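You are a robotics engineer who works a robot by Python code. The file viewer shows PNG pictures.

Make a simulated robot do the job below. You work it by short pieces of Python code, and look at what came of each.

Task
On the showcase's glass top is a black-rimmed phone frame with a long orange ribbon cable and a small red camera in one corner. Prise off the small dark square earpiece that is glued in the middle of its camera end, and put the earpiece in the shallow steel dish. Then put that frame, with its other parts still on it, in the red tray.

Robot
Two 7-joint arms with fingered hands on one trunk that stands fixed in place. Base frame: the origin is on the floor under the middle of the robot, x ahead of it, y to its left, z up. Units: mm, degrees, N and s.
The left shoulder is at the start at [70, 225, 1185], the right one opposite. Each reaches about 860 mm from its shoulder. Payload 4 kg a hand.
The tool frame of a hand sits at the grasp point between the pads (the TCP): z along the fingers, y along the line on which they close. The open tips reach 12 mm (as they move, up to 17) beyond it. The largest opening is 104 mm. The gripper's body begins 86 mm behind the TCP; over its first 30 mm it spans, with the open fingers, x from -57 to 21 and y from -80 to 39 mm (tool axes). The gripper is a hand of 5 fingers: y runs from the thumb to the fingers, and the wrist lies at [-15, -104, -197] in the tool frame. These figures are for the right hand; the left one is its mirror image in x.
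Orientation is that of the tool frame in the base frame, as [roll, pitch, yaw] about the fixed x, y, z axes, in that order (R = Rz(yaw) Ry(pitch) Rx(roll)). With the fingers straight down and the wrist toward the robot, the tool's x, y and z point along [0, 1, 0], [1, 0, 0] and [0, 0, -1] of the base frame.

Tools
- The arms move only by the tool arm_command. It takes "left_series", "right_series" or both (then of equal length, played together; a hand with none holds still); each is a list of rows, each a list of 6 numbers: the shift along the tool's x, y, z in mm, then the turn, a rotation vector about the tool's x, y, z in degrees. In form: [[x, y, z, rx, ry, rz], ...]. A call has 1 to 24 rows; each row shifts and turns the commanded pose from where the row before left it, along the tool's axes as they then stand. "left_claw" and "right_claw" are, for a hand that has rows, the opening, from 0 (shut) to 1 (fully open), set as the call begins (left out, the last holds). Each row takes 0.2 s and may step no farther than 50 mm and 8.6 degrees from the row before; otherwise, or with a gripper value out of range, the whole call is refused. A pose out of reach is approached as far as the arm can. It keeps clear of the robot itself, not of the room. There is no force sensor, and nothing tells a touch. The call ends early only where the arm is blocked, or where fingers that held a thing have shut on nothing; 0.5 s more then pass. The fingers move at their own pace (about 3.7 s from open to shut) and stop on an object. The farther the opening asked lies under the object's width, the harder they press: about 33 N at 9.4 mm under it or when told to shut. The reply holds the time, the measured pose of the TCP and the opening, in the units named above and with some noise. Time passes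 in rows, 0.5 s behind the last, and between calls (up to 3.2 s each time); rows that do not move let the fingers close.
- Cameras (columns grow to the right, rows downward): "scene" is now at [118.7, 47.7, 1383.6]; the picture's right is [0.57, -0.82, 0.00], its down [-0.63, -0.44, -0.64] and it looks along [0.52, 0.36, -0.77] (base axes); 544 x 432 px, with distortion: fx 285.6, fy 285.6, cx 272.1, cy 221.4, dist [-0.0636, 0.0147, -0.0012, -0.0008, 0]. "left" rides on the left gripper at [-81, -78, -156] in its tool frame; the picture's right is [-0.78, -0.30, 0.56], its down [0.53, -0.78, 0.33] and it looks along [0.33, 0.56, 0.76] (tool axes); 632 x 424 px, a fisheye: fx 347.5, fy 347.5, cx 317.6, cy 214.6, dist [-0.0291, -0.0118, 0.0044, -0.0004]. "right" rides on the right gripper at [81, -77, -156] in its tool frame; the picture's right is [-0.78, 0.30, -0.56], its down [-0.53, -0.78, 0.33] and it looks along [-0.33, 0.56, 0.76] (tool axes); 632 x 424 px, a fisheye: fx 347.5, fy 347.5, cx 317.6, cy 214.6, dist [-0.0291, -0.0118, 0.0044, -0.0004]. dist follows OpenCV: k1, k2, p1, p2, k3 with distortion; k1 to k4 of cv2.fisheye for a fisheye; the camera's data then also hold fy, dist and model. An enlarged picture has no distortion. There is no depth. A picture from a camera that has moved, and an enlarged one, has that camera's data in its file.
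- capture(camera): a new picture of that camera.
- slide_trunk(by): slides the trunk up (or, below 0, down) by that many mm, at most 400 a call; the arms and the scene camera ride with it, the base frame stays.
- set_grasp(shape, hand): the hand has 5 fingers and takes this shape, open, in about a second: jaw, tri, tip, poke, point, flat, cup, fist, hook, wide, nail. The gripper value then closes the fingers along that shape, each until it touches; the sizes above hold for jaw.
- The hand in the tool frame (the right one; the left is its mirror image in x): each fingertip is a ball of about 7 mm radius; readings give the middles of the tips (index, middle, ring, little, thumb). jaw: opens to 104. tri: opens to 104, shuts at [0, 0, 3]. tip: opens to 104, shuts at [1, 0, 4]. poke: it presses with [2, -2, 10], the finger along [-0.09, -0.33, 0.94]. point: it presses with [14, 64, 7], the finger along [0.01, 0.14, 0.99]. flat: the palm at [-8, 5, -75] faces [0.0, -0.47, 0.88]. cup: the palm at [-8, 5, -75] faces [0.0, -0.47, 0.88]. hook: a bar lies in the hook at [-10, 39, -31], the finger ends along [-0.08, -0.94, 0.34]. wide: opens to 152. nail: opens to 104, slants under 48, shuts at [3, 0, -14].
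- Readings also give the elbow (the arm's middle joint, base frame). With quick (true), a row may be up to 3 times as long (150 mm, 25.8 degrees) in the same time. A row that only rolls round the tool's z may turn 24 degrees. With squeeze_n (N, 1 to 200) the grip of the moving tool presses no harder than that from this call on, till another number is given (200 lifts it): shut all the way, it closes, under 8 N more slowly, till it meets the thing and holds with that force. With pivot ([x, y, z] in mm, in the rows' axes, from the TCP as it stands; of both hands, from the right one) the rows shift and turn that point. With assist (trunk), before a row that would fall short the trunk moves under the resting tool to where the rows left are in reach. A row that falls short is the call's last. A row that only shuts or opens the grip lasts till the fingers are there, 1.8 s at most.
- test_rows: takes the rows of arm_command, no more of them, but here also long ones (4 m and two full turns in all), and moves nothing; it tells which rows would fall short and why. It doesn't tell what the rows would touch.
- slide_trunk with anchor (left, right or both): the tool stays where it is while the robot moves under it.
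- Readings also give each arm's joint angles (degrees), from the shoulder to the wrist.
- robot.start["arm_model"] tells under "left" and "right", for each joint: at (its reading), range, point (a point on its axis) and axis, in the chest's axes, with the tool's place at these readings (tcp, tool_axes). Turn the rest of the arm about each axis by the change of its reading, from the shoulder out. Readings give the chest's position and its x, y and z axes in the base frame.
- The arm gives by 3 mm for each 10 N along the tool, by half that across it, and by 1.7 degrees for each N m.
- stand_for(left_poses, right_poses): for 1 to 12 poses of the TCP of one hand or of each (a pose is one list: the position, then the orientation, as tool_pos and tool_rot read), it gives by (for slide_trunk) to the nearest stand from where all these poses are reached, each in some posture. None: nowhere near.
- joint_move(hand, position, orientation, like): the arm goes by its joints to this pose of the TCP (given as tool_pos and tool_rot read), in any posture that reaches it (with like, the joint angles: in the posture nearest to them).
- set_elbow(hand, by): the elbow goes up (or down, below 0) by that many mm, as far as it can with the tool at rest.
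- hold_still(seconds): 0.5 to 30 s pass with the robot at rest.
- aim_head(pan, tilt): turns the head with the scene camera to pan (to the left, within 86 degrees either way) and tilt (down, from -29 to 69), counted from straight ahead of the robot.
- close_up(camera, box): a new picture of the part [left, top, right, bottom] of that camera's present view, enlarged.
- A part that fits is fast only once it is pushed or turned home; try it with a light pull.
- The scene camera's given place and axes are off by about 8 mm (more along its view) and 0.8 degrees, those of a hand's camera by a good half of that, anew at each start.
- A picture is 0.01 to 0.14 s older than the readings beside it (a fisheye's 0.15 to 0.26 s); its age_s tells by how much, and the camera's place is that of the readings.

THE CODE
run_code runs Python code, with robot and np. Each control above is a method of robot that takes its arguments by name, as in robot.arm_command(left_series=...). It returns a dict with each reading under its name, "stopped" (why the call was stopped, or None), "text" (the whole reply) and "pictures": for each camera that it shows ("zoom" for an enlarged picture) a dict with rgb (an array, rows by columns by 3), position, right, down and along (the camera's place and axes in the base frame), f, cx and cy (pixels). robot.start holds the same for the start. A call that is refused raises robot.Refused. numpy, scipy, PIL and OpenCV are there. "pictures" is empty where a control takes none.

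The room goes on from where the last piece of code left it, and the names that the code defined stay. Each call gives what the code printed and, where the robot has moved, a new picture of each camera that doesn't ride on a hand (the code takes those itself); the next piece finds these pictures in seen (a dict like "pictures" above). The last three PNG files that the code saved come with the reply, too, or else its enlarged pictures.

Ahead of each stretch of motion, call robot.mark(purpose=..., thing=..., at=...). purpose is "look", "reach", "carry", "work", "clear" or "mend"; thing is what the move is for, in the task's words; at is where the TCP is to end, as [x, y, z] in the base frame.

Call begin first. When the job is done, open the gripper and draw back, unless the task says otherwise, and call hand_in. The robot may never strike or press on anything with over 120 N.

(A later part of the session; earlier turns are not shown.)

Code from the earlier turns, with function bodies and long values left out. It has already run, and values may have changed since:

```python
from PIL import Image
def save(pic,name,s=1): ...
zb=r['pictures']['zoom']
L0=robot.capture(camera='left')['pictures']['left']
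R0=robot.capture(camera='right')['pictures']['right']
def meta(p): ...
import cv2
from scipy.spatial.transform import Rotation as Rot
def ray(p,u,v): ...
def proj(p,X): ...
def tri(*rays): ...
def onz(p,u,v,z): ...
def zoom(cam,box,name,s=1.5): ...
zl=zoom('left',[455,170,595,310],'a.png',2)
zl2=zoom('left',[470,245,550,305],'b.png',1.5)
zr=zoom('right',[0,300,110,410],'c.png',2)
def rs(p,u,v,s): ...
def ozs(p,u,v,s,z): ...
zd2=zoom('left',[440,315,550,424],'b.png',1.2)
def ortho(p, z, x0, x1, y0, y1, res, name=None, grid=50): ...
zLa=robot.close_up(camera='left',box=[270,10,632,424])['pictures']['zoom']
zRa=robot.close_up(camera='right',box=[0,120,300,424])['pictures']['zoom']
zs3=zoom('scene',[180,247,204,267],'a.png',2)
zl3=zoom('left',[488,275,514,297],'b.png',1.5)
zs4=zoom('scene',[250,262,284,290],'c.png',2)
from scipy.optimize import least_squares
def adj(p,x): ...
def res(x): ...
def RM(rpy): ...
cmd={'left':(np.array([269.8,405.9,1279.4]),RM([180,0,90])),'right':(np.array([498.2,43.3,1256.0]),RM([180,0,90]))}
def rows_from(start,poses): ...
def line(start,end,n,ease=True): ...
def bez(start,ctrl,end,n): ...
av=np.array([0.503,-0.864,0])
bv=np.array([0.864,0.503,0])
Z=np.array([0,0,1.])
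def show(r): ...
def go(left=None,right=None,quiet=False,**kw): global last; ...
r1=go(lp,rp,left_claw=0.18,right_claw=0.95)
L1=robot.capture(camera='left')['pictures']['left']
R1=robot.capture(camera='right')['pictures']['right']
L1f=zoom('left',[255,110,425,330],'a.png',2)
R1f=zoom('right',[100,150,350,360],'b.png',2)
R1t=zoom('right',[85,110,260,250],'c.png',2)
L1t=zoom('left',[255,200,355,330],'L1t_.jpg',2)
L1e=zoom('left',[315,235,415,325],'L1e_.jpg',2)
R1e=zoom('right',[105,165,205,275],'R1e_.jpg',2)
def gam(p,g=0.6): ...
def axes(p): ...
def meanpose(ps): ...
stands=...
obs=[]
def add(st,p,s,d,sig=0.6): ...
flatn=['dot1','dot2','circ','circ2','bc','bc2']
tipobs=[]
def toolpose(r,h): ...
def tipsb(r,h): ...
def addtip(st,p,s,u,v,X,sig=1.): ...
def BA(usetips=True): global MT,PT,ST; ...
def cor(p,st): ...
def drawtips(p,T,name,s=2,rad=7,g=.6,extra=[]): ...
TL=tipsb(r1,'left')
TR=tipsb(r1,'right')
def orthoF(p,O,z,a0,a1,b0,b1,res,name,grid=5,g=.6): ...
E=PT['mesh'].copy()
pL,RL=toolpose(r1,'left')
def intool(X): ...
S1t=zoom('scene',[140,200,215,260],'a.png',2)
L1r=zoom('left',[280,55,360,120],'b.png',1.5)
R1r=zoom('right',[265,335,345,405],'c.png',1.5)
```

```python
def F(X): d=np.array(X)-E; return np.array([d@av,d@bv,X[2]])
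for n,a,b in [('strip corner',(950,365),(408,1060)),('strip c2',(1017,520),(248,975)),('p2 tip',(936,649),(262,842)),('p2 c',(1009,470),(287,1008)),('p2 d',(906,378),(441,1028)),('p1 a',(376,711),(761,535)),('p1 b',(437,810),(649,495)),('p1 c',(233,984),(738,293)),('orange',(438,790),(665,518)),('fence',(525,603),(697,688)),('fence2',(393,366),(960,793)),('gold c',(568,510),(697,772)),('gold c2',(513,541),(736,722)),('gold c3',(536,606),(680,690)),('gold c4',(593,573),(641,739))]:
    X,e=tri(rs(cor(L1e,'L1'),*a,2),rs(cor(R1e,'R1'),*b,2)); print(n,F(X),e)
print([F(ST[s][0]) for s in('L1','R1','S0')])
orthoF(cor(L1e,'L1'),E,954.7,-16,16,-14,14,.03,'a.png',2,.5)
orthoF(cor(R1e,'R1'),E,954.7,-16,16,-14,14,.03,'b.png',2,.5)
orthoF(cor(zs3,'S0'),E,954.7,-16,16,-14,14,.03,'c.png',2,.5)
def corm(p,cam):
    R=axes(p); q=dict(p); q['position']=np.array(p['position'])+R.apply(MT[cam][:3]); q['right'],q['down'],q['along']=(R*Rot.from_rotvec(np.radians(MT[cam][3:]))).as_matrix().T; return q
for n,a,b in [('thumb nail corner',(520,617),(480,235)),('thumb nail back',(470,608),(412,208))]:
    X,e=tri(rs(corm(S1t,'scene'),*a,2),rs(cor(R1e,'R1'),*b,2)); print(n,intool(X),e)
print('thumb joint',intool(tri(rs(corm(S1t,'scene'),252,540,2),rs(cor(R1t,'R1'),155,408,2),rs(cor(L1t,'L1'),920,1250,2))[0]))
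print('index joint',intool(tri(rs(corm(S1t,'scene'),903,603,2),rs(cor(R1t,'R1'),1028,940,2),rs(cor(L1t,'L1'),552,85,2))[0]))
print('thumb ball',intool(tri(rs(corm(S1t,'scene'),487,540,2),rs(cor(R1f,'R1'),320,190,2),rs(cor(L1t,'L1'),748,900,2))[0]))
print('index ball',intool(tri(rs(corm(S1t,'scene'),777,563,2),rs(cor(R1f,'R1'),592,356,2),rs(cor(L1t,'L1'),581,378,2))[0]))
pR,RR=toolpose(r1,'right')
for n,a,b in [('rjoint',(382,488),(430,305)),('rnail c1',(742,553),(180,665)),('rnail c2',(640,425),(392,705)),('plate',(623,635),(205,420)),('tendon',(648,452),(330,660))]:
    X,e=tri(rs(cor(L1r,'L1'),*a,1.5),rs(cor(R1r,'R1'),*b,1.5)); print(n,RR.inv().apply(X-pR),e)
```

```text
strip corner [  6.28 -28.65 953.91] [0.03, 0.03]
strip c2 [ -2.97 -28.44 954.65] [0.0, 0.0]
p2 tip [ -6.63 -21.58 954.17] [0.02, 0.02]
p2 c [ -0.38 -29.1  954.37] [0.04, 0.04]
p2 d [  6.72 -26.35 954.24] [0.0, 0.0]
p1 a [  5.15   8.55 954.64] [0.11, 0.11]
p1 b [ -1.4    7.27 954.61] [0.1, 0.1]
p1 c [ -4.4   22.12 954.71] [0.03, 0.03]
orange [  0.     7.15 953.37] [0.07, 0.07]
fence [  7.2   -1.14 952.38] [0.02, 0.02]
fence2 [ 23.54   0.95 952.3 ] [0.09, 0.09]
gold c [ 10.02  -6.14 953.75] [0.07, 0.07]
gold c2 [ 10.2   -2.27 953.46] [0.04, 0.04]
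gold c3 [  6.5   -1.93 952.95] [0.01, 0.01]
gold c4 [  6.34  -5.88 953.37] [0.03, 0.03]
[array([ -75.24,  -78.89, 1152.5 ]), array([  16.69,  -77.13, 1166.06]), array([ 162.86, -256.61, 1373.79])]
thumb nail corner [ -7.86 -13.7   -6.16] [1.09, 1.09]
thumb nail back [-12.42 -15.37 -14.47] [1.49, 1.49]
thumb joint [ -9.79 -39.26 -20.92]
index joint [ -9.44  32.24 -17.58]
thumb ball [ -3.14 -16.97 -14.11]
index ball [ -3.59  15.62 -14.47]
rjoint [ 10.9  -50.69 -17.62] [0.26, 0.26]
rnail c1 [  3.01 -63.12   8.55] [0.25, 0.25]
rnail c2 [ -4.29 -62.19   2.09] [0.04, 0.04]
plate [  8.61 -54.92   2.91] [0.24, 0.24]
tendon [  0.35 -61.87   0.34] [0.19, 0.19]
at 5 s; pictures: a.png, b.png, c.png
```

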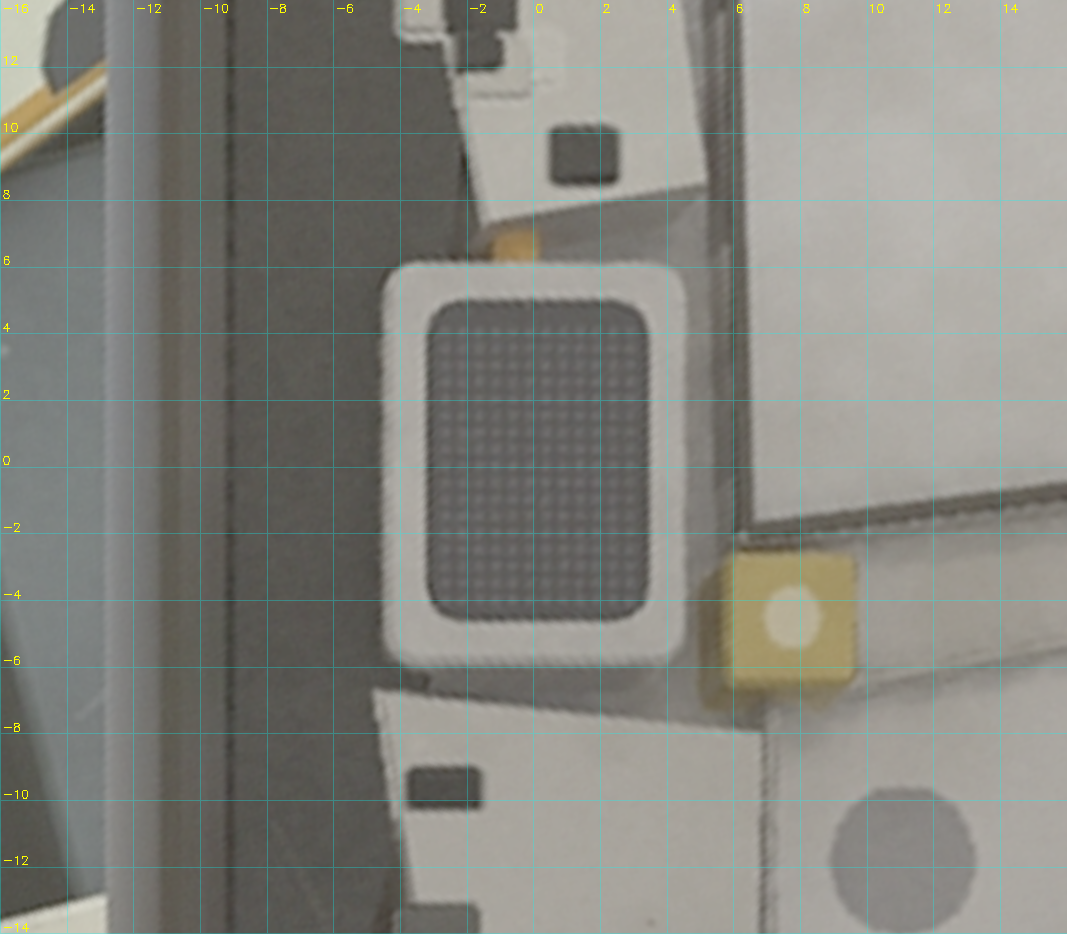

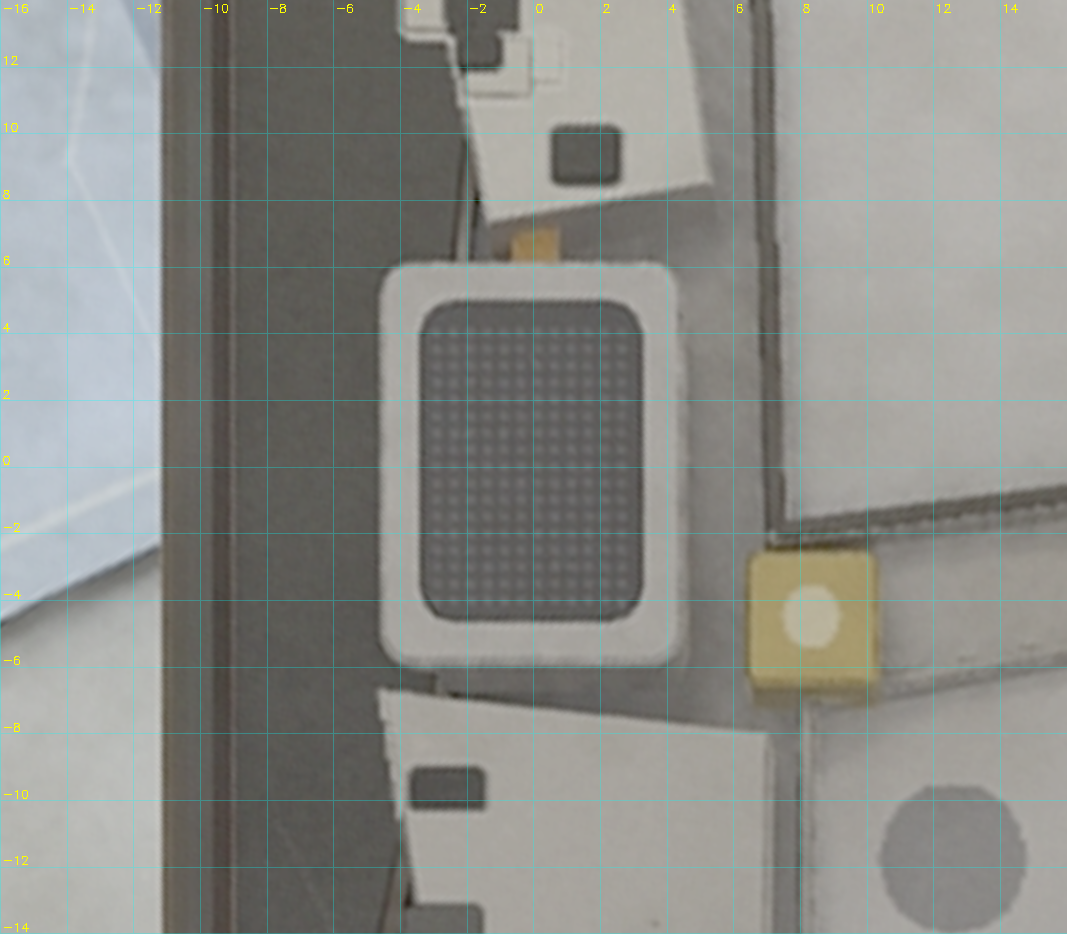

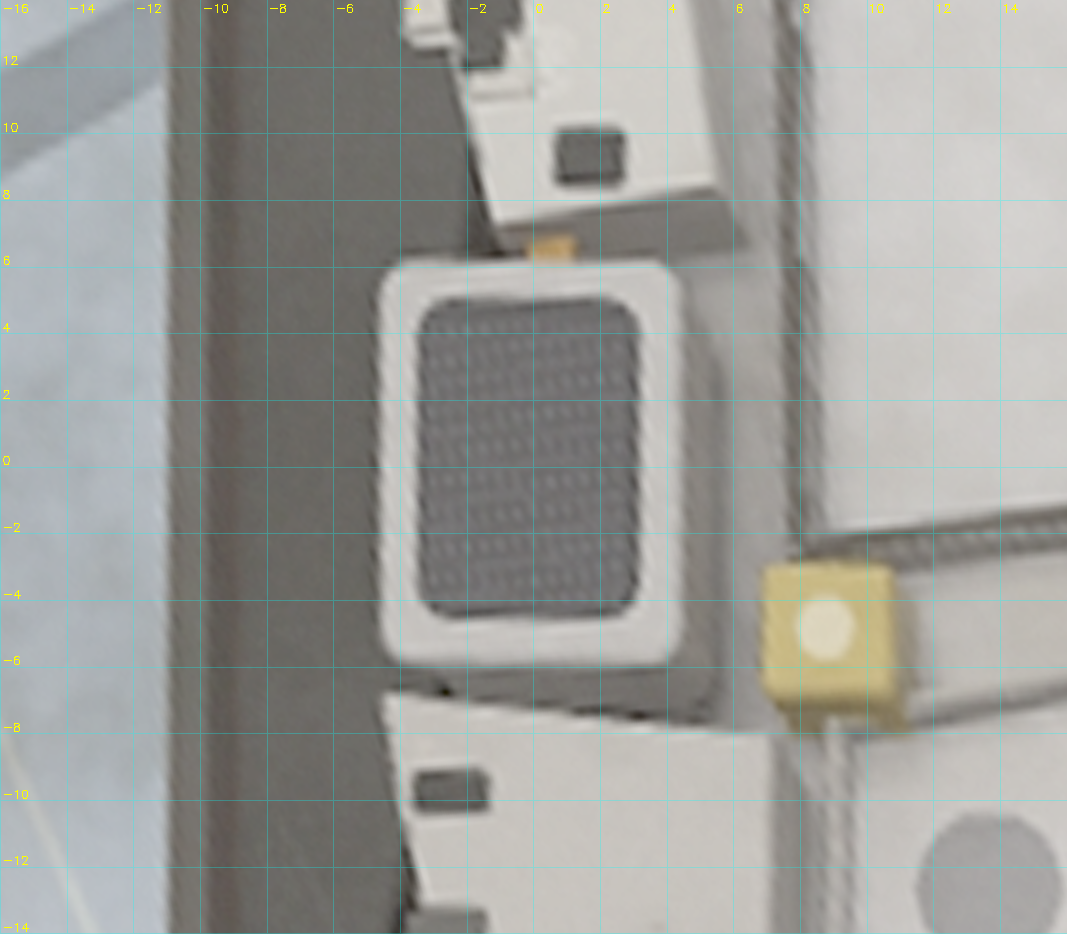

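```python
E0=E.copy()
def FP(a,b,z): return np.array([E[0],E[1],0])+av*a+bv*b+Z*z
Rg=RM([180,0,120.2])*Rot.from_rotvec([np.radians(-1.5),0,0])
print(Rg.apply([[0,-45,2],[0,45,4.5]]))
robot.mark(purpose='reach',thing='phone frame',at=list(FP(102,3.4,958)))
r2=go(right=line(cmd['right'],(FP(102,3.6,964),Rg),6),right_claw=0.82)
print([F(t) for t in tipsb(r2,'right')])
L2=zoom('left',[240,90,420,330],'a.png',2); save(gam(L2),'a.png',2)
R2=zoom('right',[60,150,420,424],'b.png',2); save(gam(R2),'b.png',2)
```

```text
[[-38.83 -22.6   -3.18]
 [ 38.98  22.69  -3.32]]
time_s: 6.3
left_tool_pos: [272.1, 312.2, 998.6]
left_tool_rot: [-179.9, -0.1, 30.1]
left_gripper_width: 18.3
left_shape: nail
left_fingertips: [[-2.6, 15.8, -14.0], [8.8, -3.5, -47.0], [25.1, -7.1, -55.6], [35.6, -7.6, -60.8], [-3.3, -17.3, -14.8]]
left_joint angles: [79.4, 115.8, -79.6, 142.0, 116.6, -57.0, -40.7]
left_elbow: [-53.4, 530.7, 1214.2]
right_tool_pos: [325.2, 230.0, 964.7]
right_tool_rot: [178.7, -0.1, 120.2]
right_gripper_width: 86.7
right_shape: jaw
right_fingertips: [[5.3, 49.0, 3.8], [-11.0, 50.1, 4.5], [-27.5, 50.2, -0.7], [-42.5, 51.0, -15.9], [0.1, -50.3, 2.7]]
right_joint angles: [91.5, -16.5, -95.4, 104.7, -128.5, 85.8, -85.4]
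right_elbow: [380.0, -111.9, 1192.4]
right joints allow a turn about the tool's z of: [10.0, -60.0]
trunk travel left (down, up): [-680.0, 260.0]
chest position: [0.2, 1.1, 1184.7]
chest axes: [[1.0, 0.0, -0.0003], [0.0, 1.0, -0.0005], [0.0003, 0.0005, 1.0]]
head pan, tilt: [34.7, 50.3]
[array([ 96.74,  53.73, 962.02]), array([113.03,  54.85, 961.32]), array([129.54,  54.83, 966.49]), array([144.56,  55.28, 981.68]), array([101.92, -45.54, 960.86])]
at 6 s; pictures: scene, a.png, b.png
```

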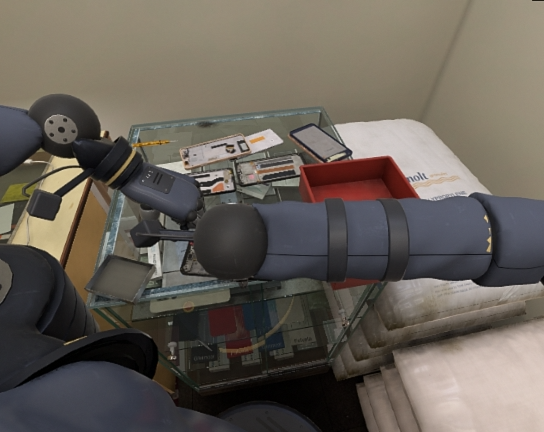

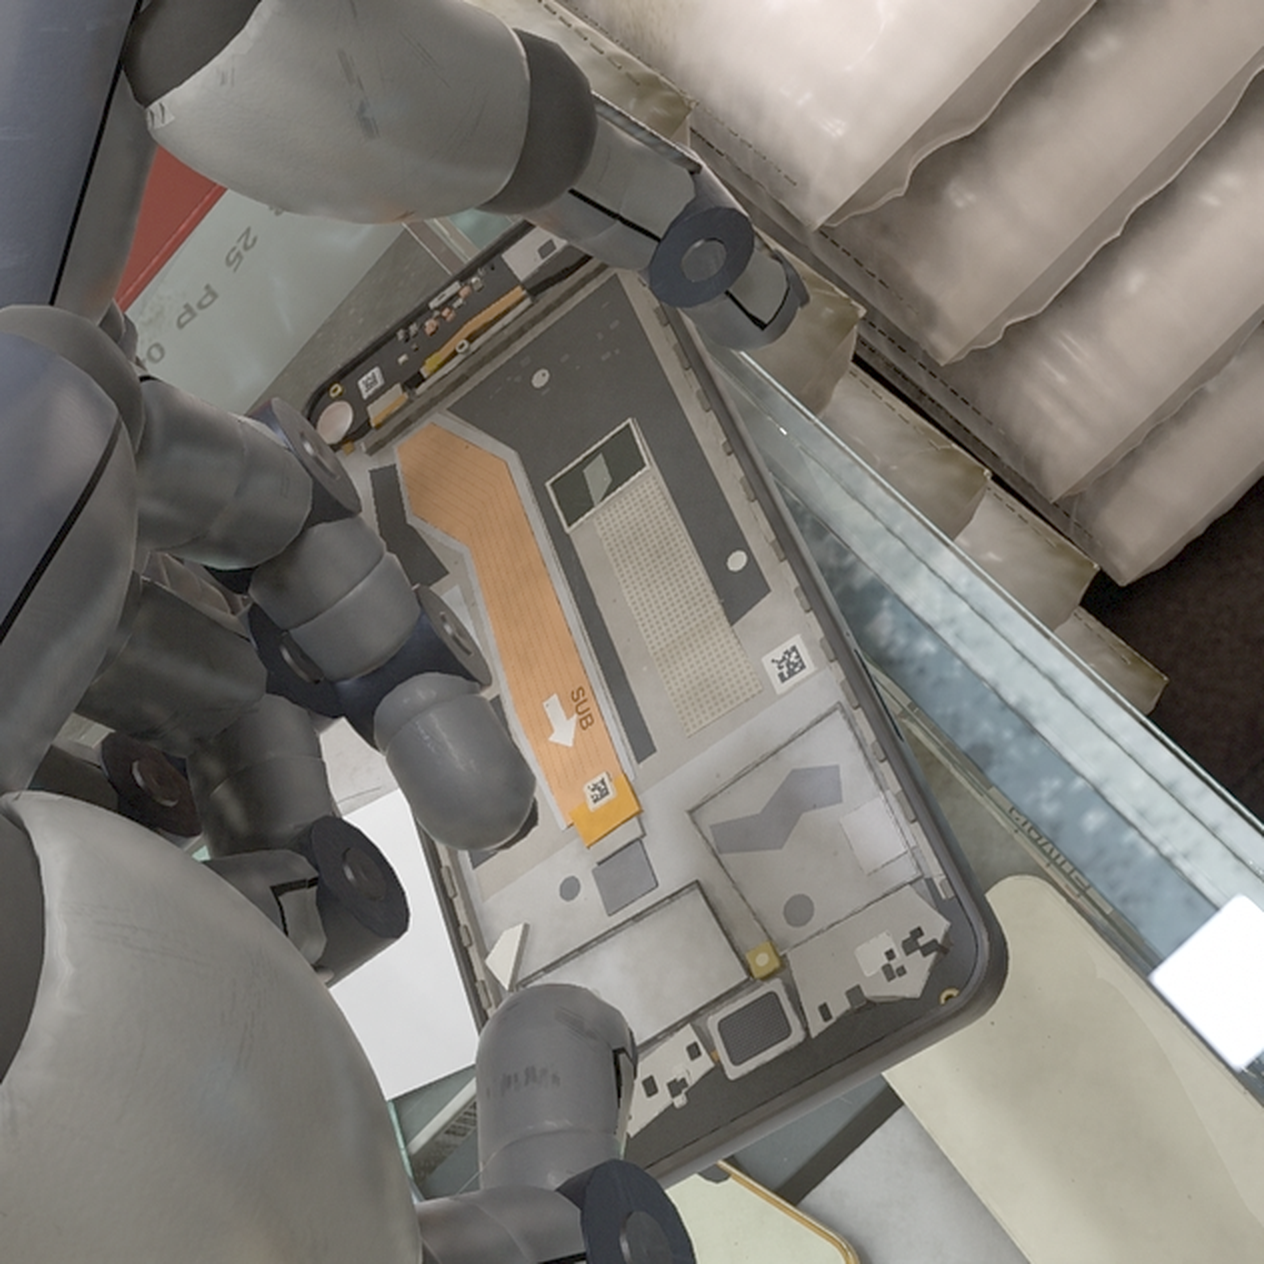

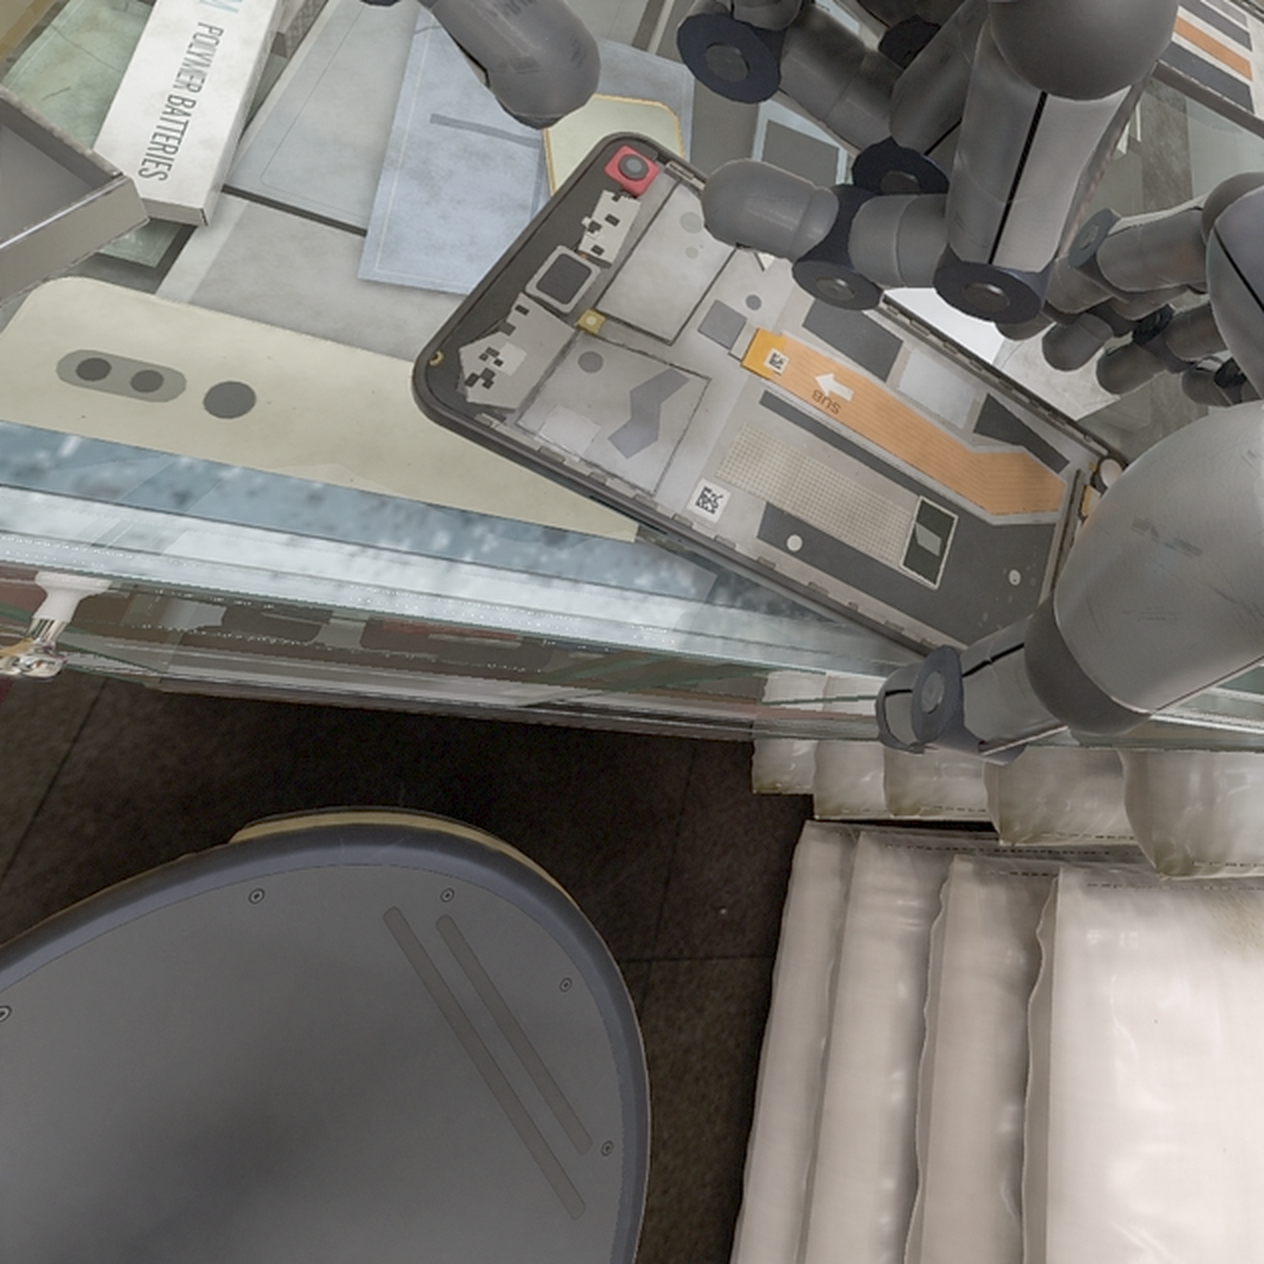

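```python
r3=go(right=line(cmd['right'],(FP(102,3.2,957.3),Rg),3),quiet=True)
print(F(r3['right_tool_pos']),r3['right_tool_rot'],r3['right_fingertips'],[F(t) for t in tipsb(r3,'right')])
r3=go(right=[cmd['right']]*3,right_claw=0.0,squeeze_n=18)
print(F(r3['right_tool_pos']),[F(t) for t in tipsb(r3,'right')])
L2=zoom('left',[240,90,420,330],'a.png',2); save(gam(L2),'a.png',2)
R2=zoom('right',[90,110,400,380],'b.png',2); save(gam(R2),'b.png',2)
```

```text
[102.15   5.07 960.5 ] [178.2, -0.2, 120.1] [[5.3, 49.0, 3.8], [-11.2, 50.5, 2.6], [-27.5, 50.2, -0.7], [-42.5, 51.0, -15.9], [0.1, -50.3, 2.7]] [array([ 96.93,  54.16, 958.26]), array([113.44,  55.59, 959.45]), array([129.74,  55.16, 962.68]), array([144.79,  55.45, 977.85]), array([101.94, -45.11, 956.22])]
time_s: 10.1
left_tool_pos: [271.2, 312.8, 998.8]
left_tool_rot: [-179.9, -0.1, 30.1]
left_gripper_width: 18.3
left_shape: nail
left_fingertips: [[-2.6, 15.8, -14.0], [8.8, -3.5, -47.0], [25.1, -7.1, -55.6], [35.6, -7.6, -60.8], [-3.3, -17.3, -14.8]]
left_joint angles: [79.4, 115.8, -80.4, 142.1, 116.1, -56.6, -40.9]
left_elbow: [-53.0, 529.5, 1213.2]
right_tool_pos: [325.6, 231.9, 960.5]
right_tool_rot: [178.1, -0.1, 120.1]
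right_gripper_width: 70.8
right_shape: jaw
right_fingertips: [[5.4, 35.0, 3.7], [-10.8, 35.7, 2.6], [-27.5, 33.7, 0.2], [-43.5, 31.8, -12.0], [0.2, -47.8, 4.2]]
right_joint angles: [85.7, -16.2, -93.7, 104.7, -133.5, 89.4, -88.2]
right_elbow: [379.2, -114.6, 1162.4]
right joints allow a turn about the tool's z of: [10.0, -60.0]
trunk travel left (down, up): [-680.0, 260.0]
chest position: [-0.8, -0.4, 1188.9]
chest axes: [[1.0, 0.0, 0.0002], [0.0, 1.0, 0.0], [-0.0002, 0.0, 1.0]]
head pan, tilt: [34.7, 50.3]
[100.59   5.97 960.5 ] [array([ 95.26,  41.08, 957.97]), array([111.46,  41.71, 959.07]), array([128.15,  39.6 , 961.37]), array([144.16,  37.27, 973.47]), array([100.3 , -41.65, 954.72])]
at 10 s; pictures: scene, a.png, b.png
```

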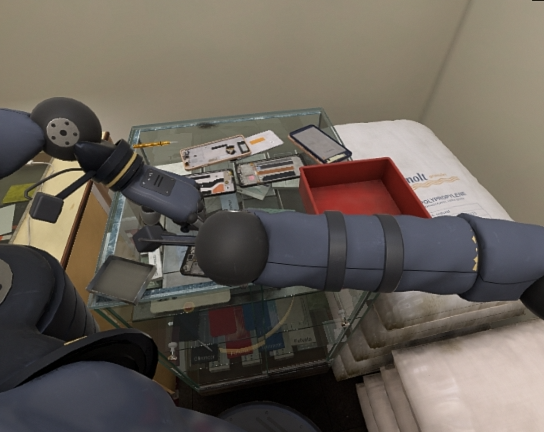

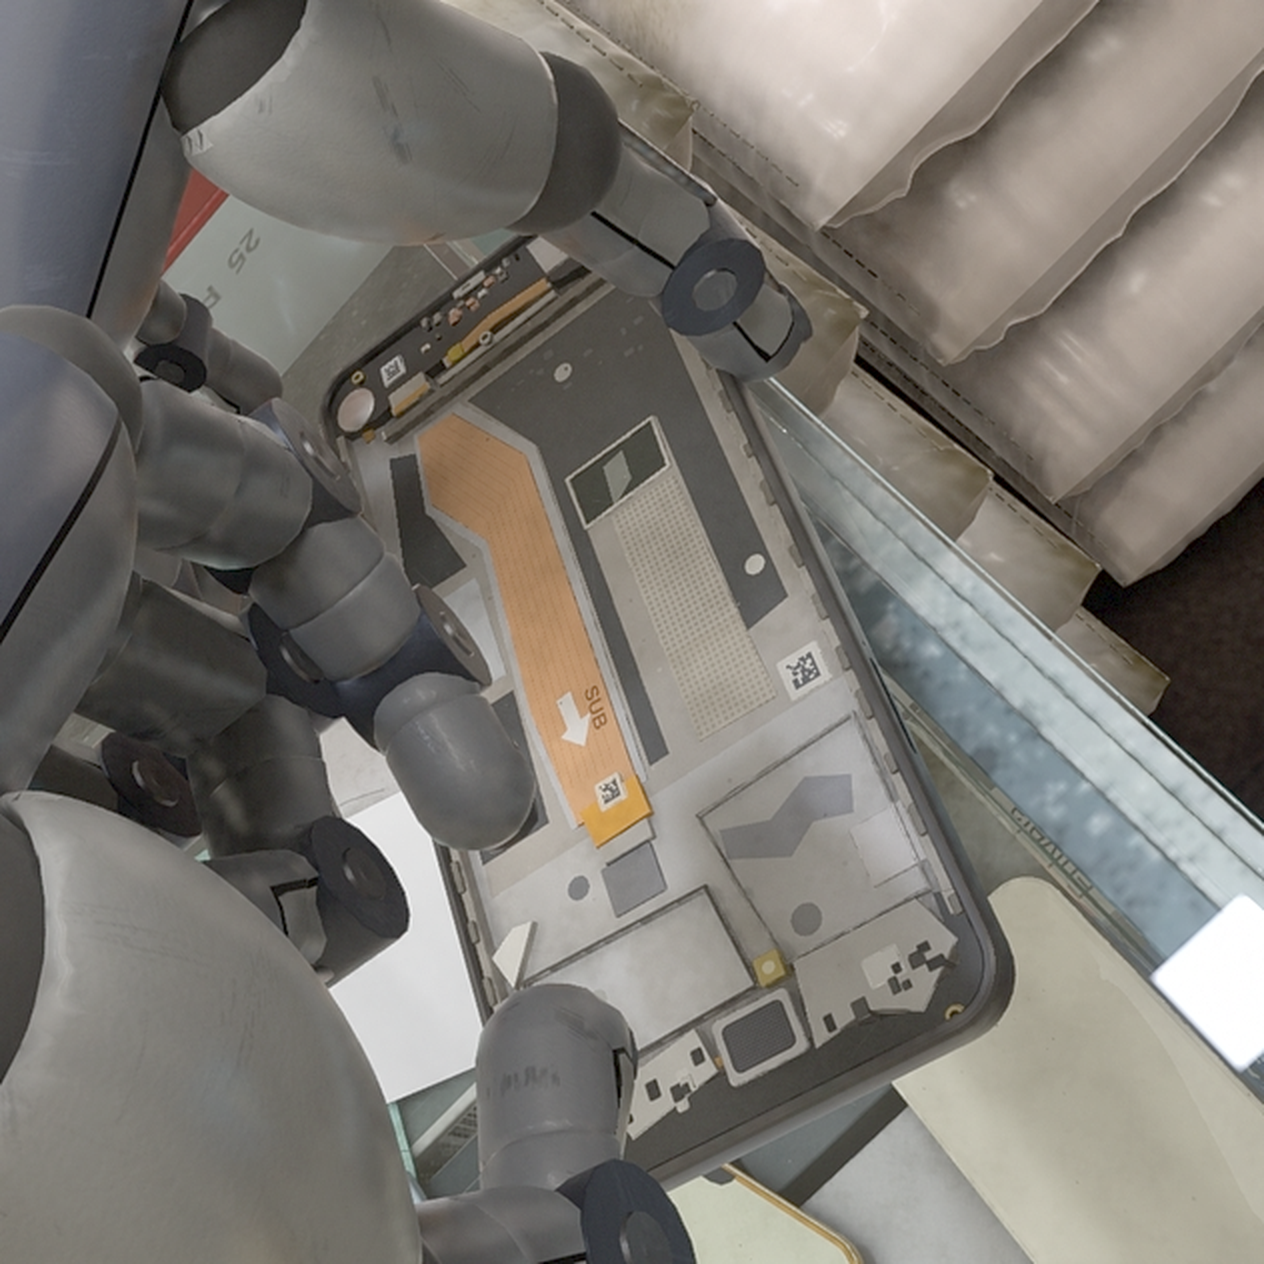

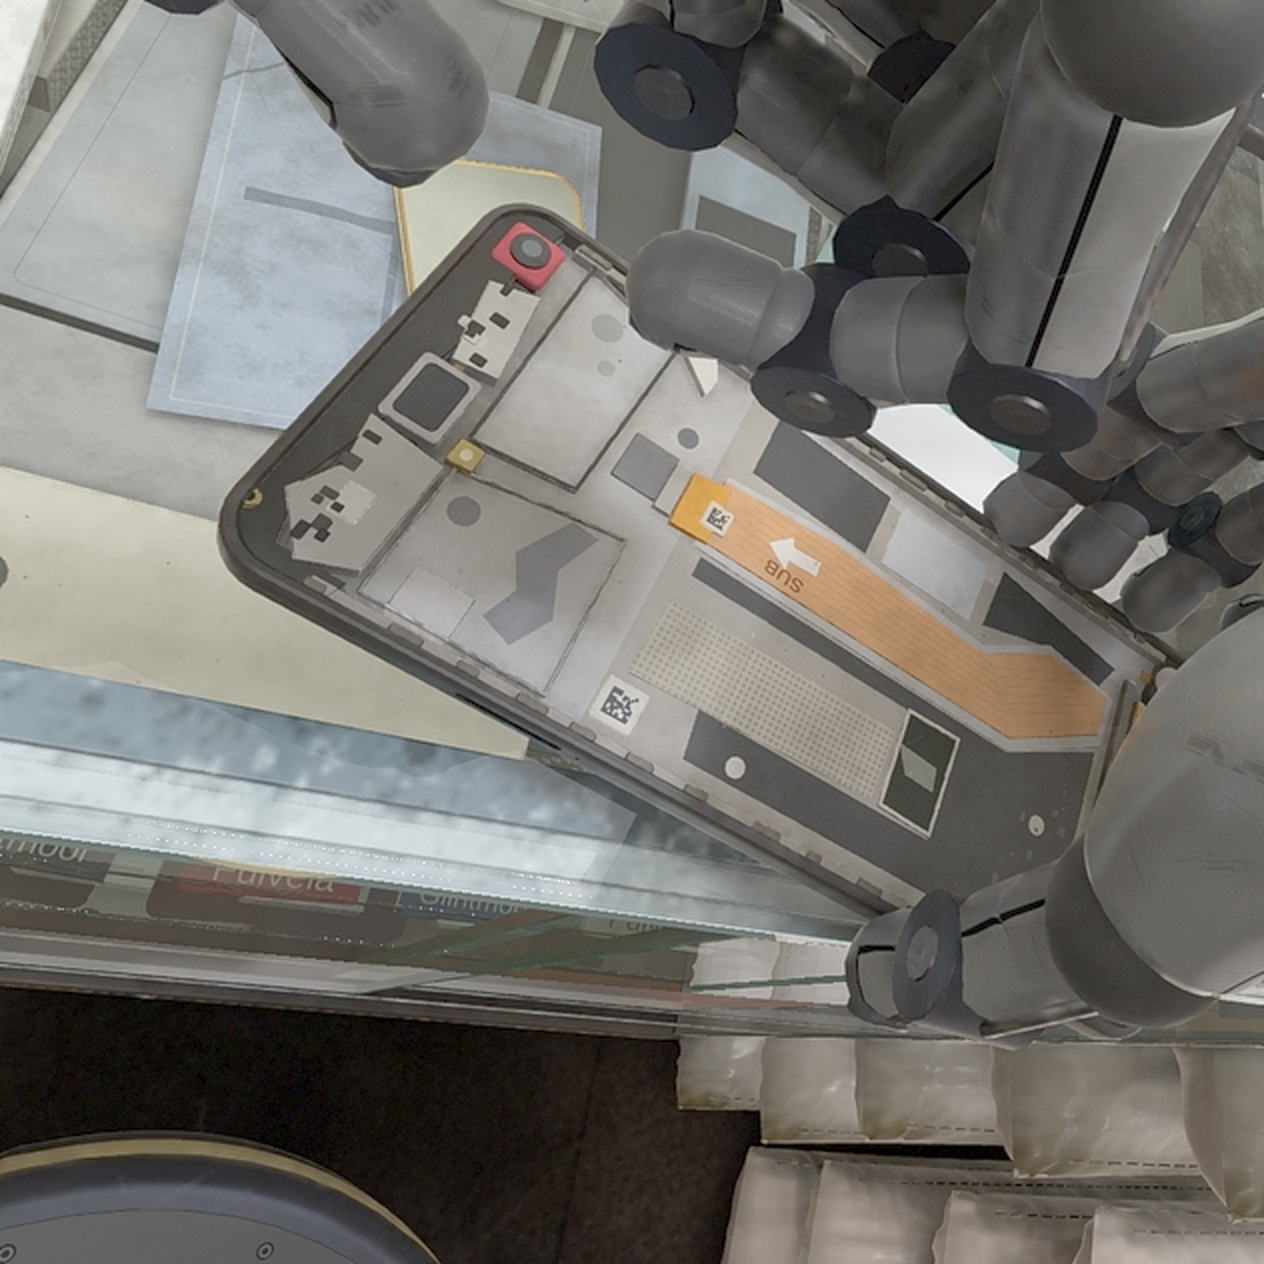

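```python
MODEL={k:F(v) for k,v in PT.items()}  # a,b,z in frame coords
av0,bv0=av.copy(),bv.copy()
def fitframe(views,free=True):
    def T(x,P):
        P=np.atleast_2d(P); Q=np.outer(P[:,0],av0)+np.outer(P[:,1],bv0)+np.outer(P[:,2]-E0[2],Z)
        return E0+x[:3]+Rot.from_rotvec(np.radians(x[3]*av0+x[4]*bv0+x[5]*Z)).apply(Q)
    def f(x):
        r=[]
        for p,s,d in views:
            r.append(((proj(p,T(x,np.array([MODEL[k] for k in d])))+.5)*s-.5-np.array(list(d.values()))).ravel())
        if not free: r.append(x[2:5]*1000)
        return np.concatenate(r)
    so=least_squares(f,np.zeros(6)); print('x',so.x,'shift ab',so.x[:3]@av0,so.x[:3]@bv0,'rms',np.sqrt(np.mean(so.fun**2))); return so.x
dL=dict(dot1=(563,372),dot2=(755,564),circ=(806,919),circ2=(578,887),gold=(768,966),qr=(610,792),qr3=(803,668),qr2=(393,371),brass2=(357,377),bc2=(787,597),screw=(485,338),mesh=(758,1036),brass=(955,1013))
dR=dict(dot1=(1037,825),dot2=(735,767),circ=(464,511),circ2=(688,438),gold=(466,454),qr=(717,519),qr3=(620,704),lens=(531,247),mesh=(430,396),brass=(252,497),bc2=(684,757))
vL=(cor(L2,'L1'),2,dL); vR=(corm(R2,'right'),2,dR)
fitframe([vL]);fitframe([vR]);fitframe([vL,vR]);xf=fitframe([vL],False)
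```

```text
x [ 1.02  0.45  1.18  0.16  0.08 -1.74] shift ab 0.12022585870227008 1.110510761743233 rms 0.7541030945026782
x [-0.23  0.22 -0.91 -0.03  0.1  -2.  ] shift ab -0.3027771103766233 -0.08577259045036335 rms 0.9300458818067353
x [ 0.1   0.27  0.48 -0.03 -0.18 -1.65] shift ab -0.18381636965715076 0.22039947503156895 rms 5.344975292793606
x [ 1.7   0.14  0.    0.   -0.   -1.79] shift ab 0.7348858462611292 1.5421972420310812 rms 1.1695816729909043
at 10 s; pictures: none, as the robot has not moved
```

```python
print(L1f['position'],L2['position'],R2['position'], np.degrees((axes(L1f).inv()*axes(L2)).as_rotvec()))
def cdir(p,u,v,s=2): return np.array([((u+.5)/s-.5-p['cx'])/p['f'],((v+.5)/s-.5-p['cy'])/p['f']])
def warp_to(src,dst):
    H,W=dst['rgb'].shape[:2]; u,v=np.meshgrid(np.arange(W),np.arange(H))
    return cv2.remap(np.ascontiguousarray(src['rgb']),((u-dst['cx'])/dst['f']*src['f']+src['cx']).astype(np.float32),((v-dst['cy'])/dst['f']*src['f']+src['cy']).astype(np.float32),cv2.INTER_CUBIC)
A=cv2.cvtColor(warp_to(L1f,L2),cv2.COLOR_RGB2GRAY).astype(np.float32);B=cv2.cvtColor(np.ascontiguousarray(L2['rgb']),cv2.COLOR_RGB2GRAY).astype(np.float32)
for (u,v) in [(560,400),(500,340),(520,260),(280,520),(230,390)]:
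    w=cv2.createHanningWindow((64,64),cv2.CV_32F); print((u,v),cv2.phaseCorrelate(A[v-32:v+32,u-32:u+32].copy(),B[v-32:v+32,u-32:u+32].copy(),w))
print(L2['f'])
for i in range(3):
    c=robot.capture(camera='left'); print(c['pictures']['left']['position'],c.get('left_tool_pos'),c.get('time_s'))
```

```text
[ 162.3  340.5 1153.3] [ 163.3  337.  1154.1] [ 211.8  260.  1112.9] [-0.04  0.07 -0.1 ]
(560, 400) ((-5.04764815165732, -1.8047924850701946), 1.0713477786630392)
(500, 340) ((-4.994633897154841, -1.8094840253384703), 0.9576058397069573)
(520, 260) ((-0.9965287762069721, -0.040400236996731564), 0.8428239817731082)
(280, 520) ((-0.06782193723823582, 0.1591584017189085), 0.6360528762452304)
(230, 390) ((-0.22749028174450814, -0.12515637396592894), 0.821357682114467)
845.0
[ 163.3  337.  1154.1] None None
[ 163.3  337.  1154.1] None None
[ 163.3  337.  1154.1] None None
at 10 s; pictures: none, as the robot has not moved
```

```python
yaw=30.2-1.8
bv=np.array([np.cos(np.radians(yaw)),np.sin(np.radians(yaw)),0]); av=np.array([bv[1],-bv[0],0])
E=np.array([269.8,316.0,955.0])
NM=np.array([-3.2,-1.0,-5.7])   # middle between nail tips, tool frame
def Lpose(a,b,z,tilt):
    R=RM([180,0,yaw])*Rot.from_rotvec([np.radians(tilt),0,0]); return (FP(a,b,z)-R.apply(NM),R)
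lp=line(cmd['left'],Lpose(1,2,964,9),6)
print(robot.test_rows(left_series=rows_from(cmd['left'],lp+[Lpose(1,2,951,9),Lpose(1,2,956,-8),Lpose(1,2,990,-8)]))['text'])
```

```text
every row is in reach
left fingertips at the last pose, as now bent (base frame): [[280.0, 302.0, 1001.0], [279.0, 329.0, 1031.0], [291.0, 340.0, 1039.0], [300.0, 347.0, 1044.0], [264.0, 331.0, 998.0]]
at 10 s; pictures: scene
```

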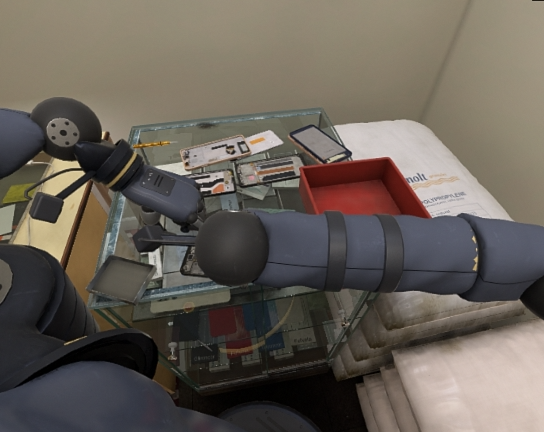

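```python
robot.mark(purpose='reach',thing='earpiece',at=list(Lpose(1,2,953,9)[0]))
r4=go(left=line(cmd['left'],Lpose(1,2,963,9),7),left_claw=0.122)
def look3(tag=None):
    l=zoom('left',[245,195,385,335],'a.png',2); save(gam(l),'a.png',2)
    r=zoom('right',[120,130,280,290],'b.png',2); save(gam(r),'b.png',2)
    s=zoom('scene',[155,220,235,290],'c.png',2); save(gam(s),'c.png',2)
    return l,r,s
L4,R4,S4=look3()
print([F(t) for t in tipsb(r4,'left')])
```

```text
time_s: 11.9
left_tool_pos: [274.1, 317.1, 959.0]
left_tool_rot: [-170.9, 0.1, 28.5]
left_gripper_width: 11.7
left_shape: nail
left_fingertips: [[-2.9, 12.3, -13.9], [8.8, -3.5, -47.0], [25.1, -7.1, -55.6], [36.5, -7.2, -61.9], [-3.0, -14.5, -14.7]]
left_joint angles: [74.0, 108.3, -80.8, 142.1, 102.9, -58.1, -32.2]
left_elbow: [-11.0, 544.9, 1208.9]
right_tool_pos: [325.6, 232.0, 960.5]
right_tool_rot: [178.1, -0.1, 120.1]
right_gripper_width: 70.8
right_shape: jaw
right_fingertips: [[5.4, 35.0, 3.7], [-11.0, 35.4, 3.6], [-27.5, 33.7, 0.2], [-43.5, 31.8, -12.0], [0.2, -47.8, 4.2]]
right_joint angles: [86.0, -16.3, -93.3, 104.7, -133.2, 89.7, -88.4]
right_elbow: [382.0, -115.5, 1161.5]
left joints allow a turn about the tool's z of: [160.0, 0.0]
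trunk travel left (down, up): [-680.0, 260.0]
chest position: [0.1, 0.1, 1184.1]
chest axes: [[1.0, 0.0, 0.0002], [0.0, 1.0, 0.0], [-0.0002, 0.0, 1.0]]
head pan, tilt: [34.7, 50.3]
[array([ 15.43,   1.45, 970.78]), array([   5.04,   13.19, 1005.95]), array([   2.82,   29.51, 1014.98]), array([   3.69,   40.92, 1021.2 ]), array([-10.91,   1.31, 975.81])]
at 12 s; pictures: scene, a.png, b.png, c.png
```

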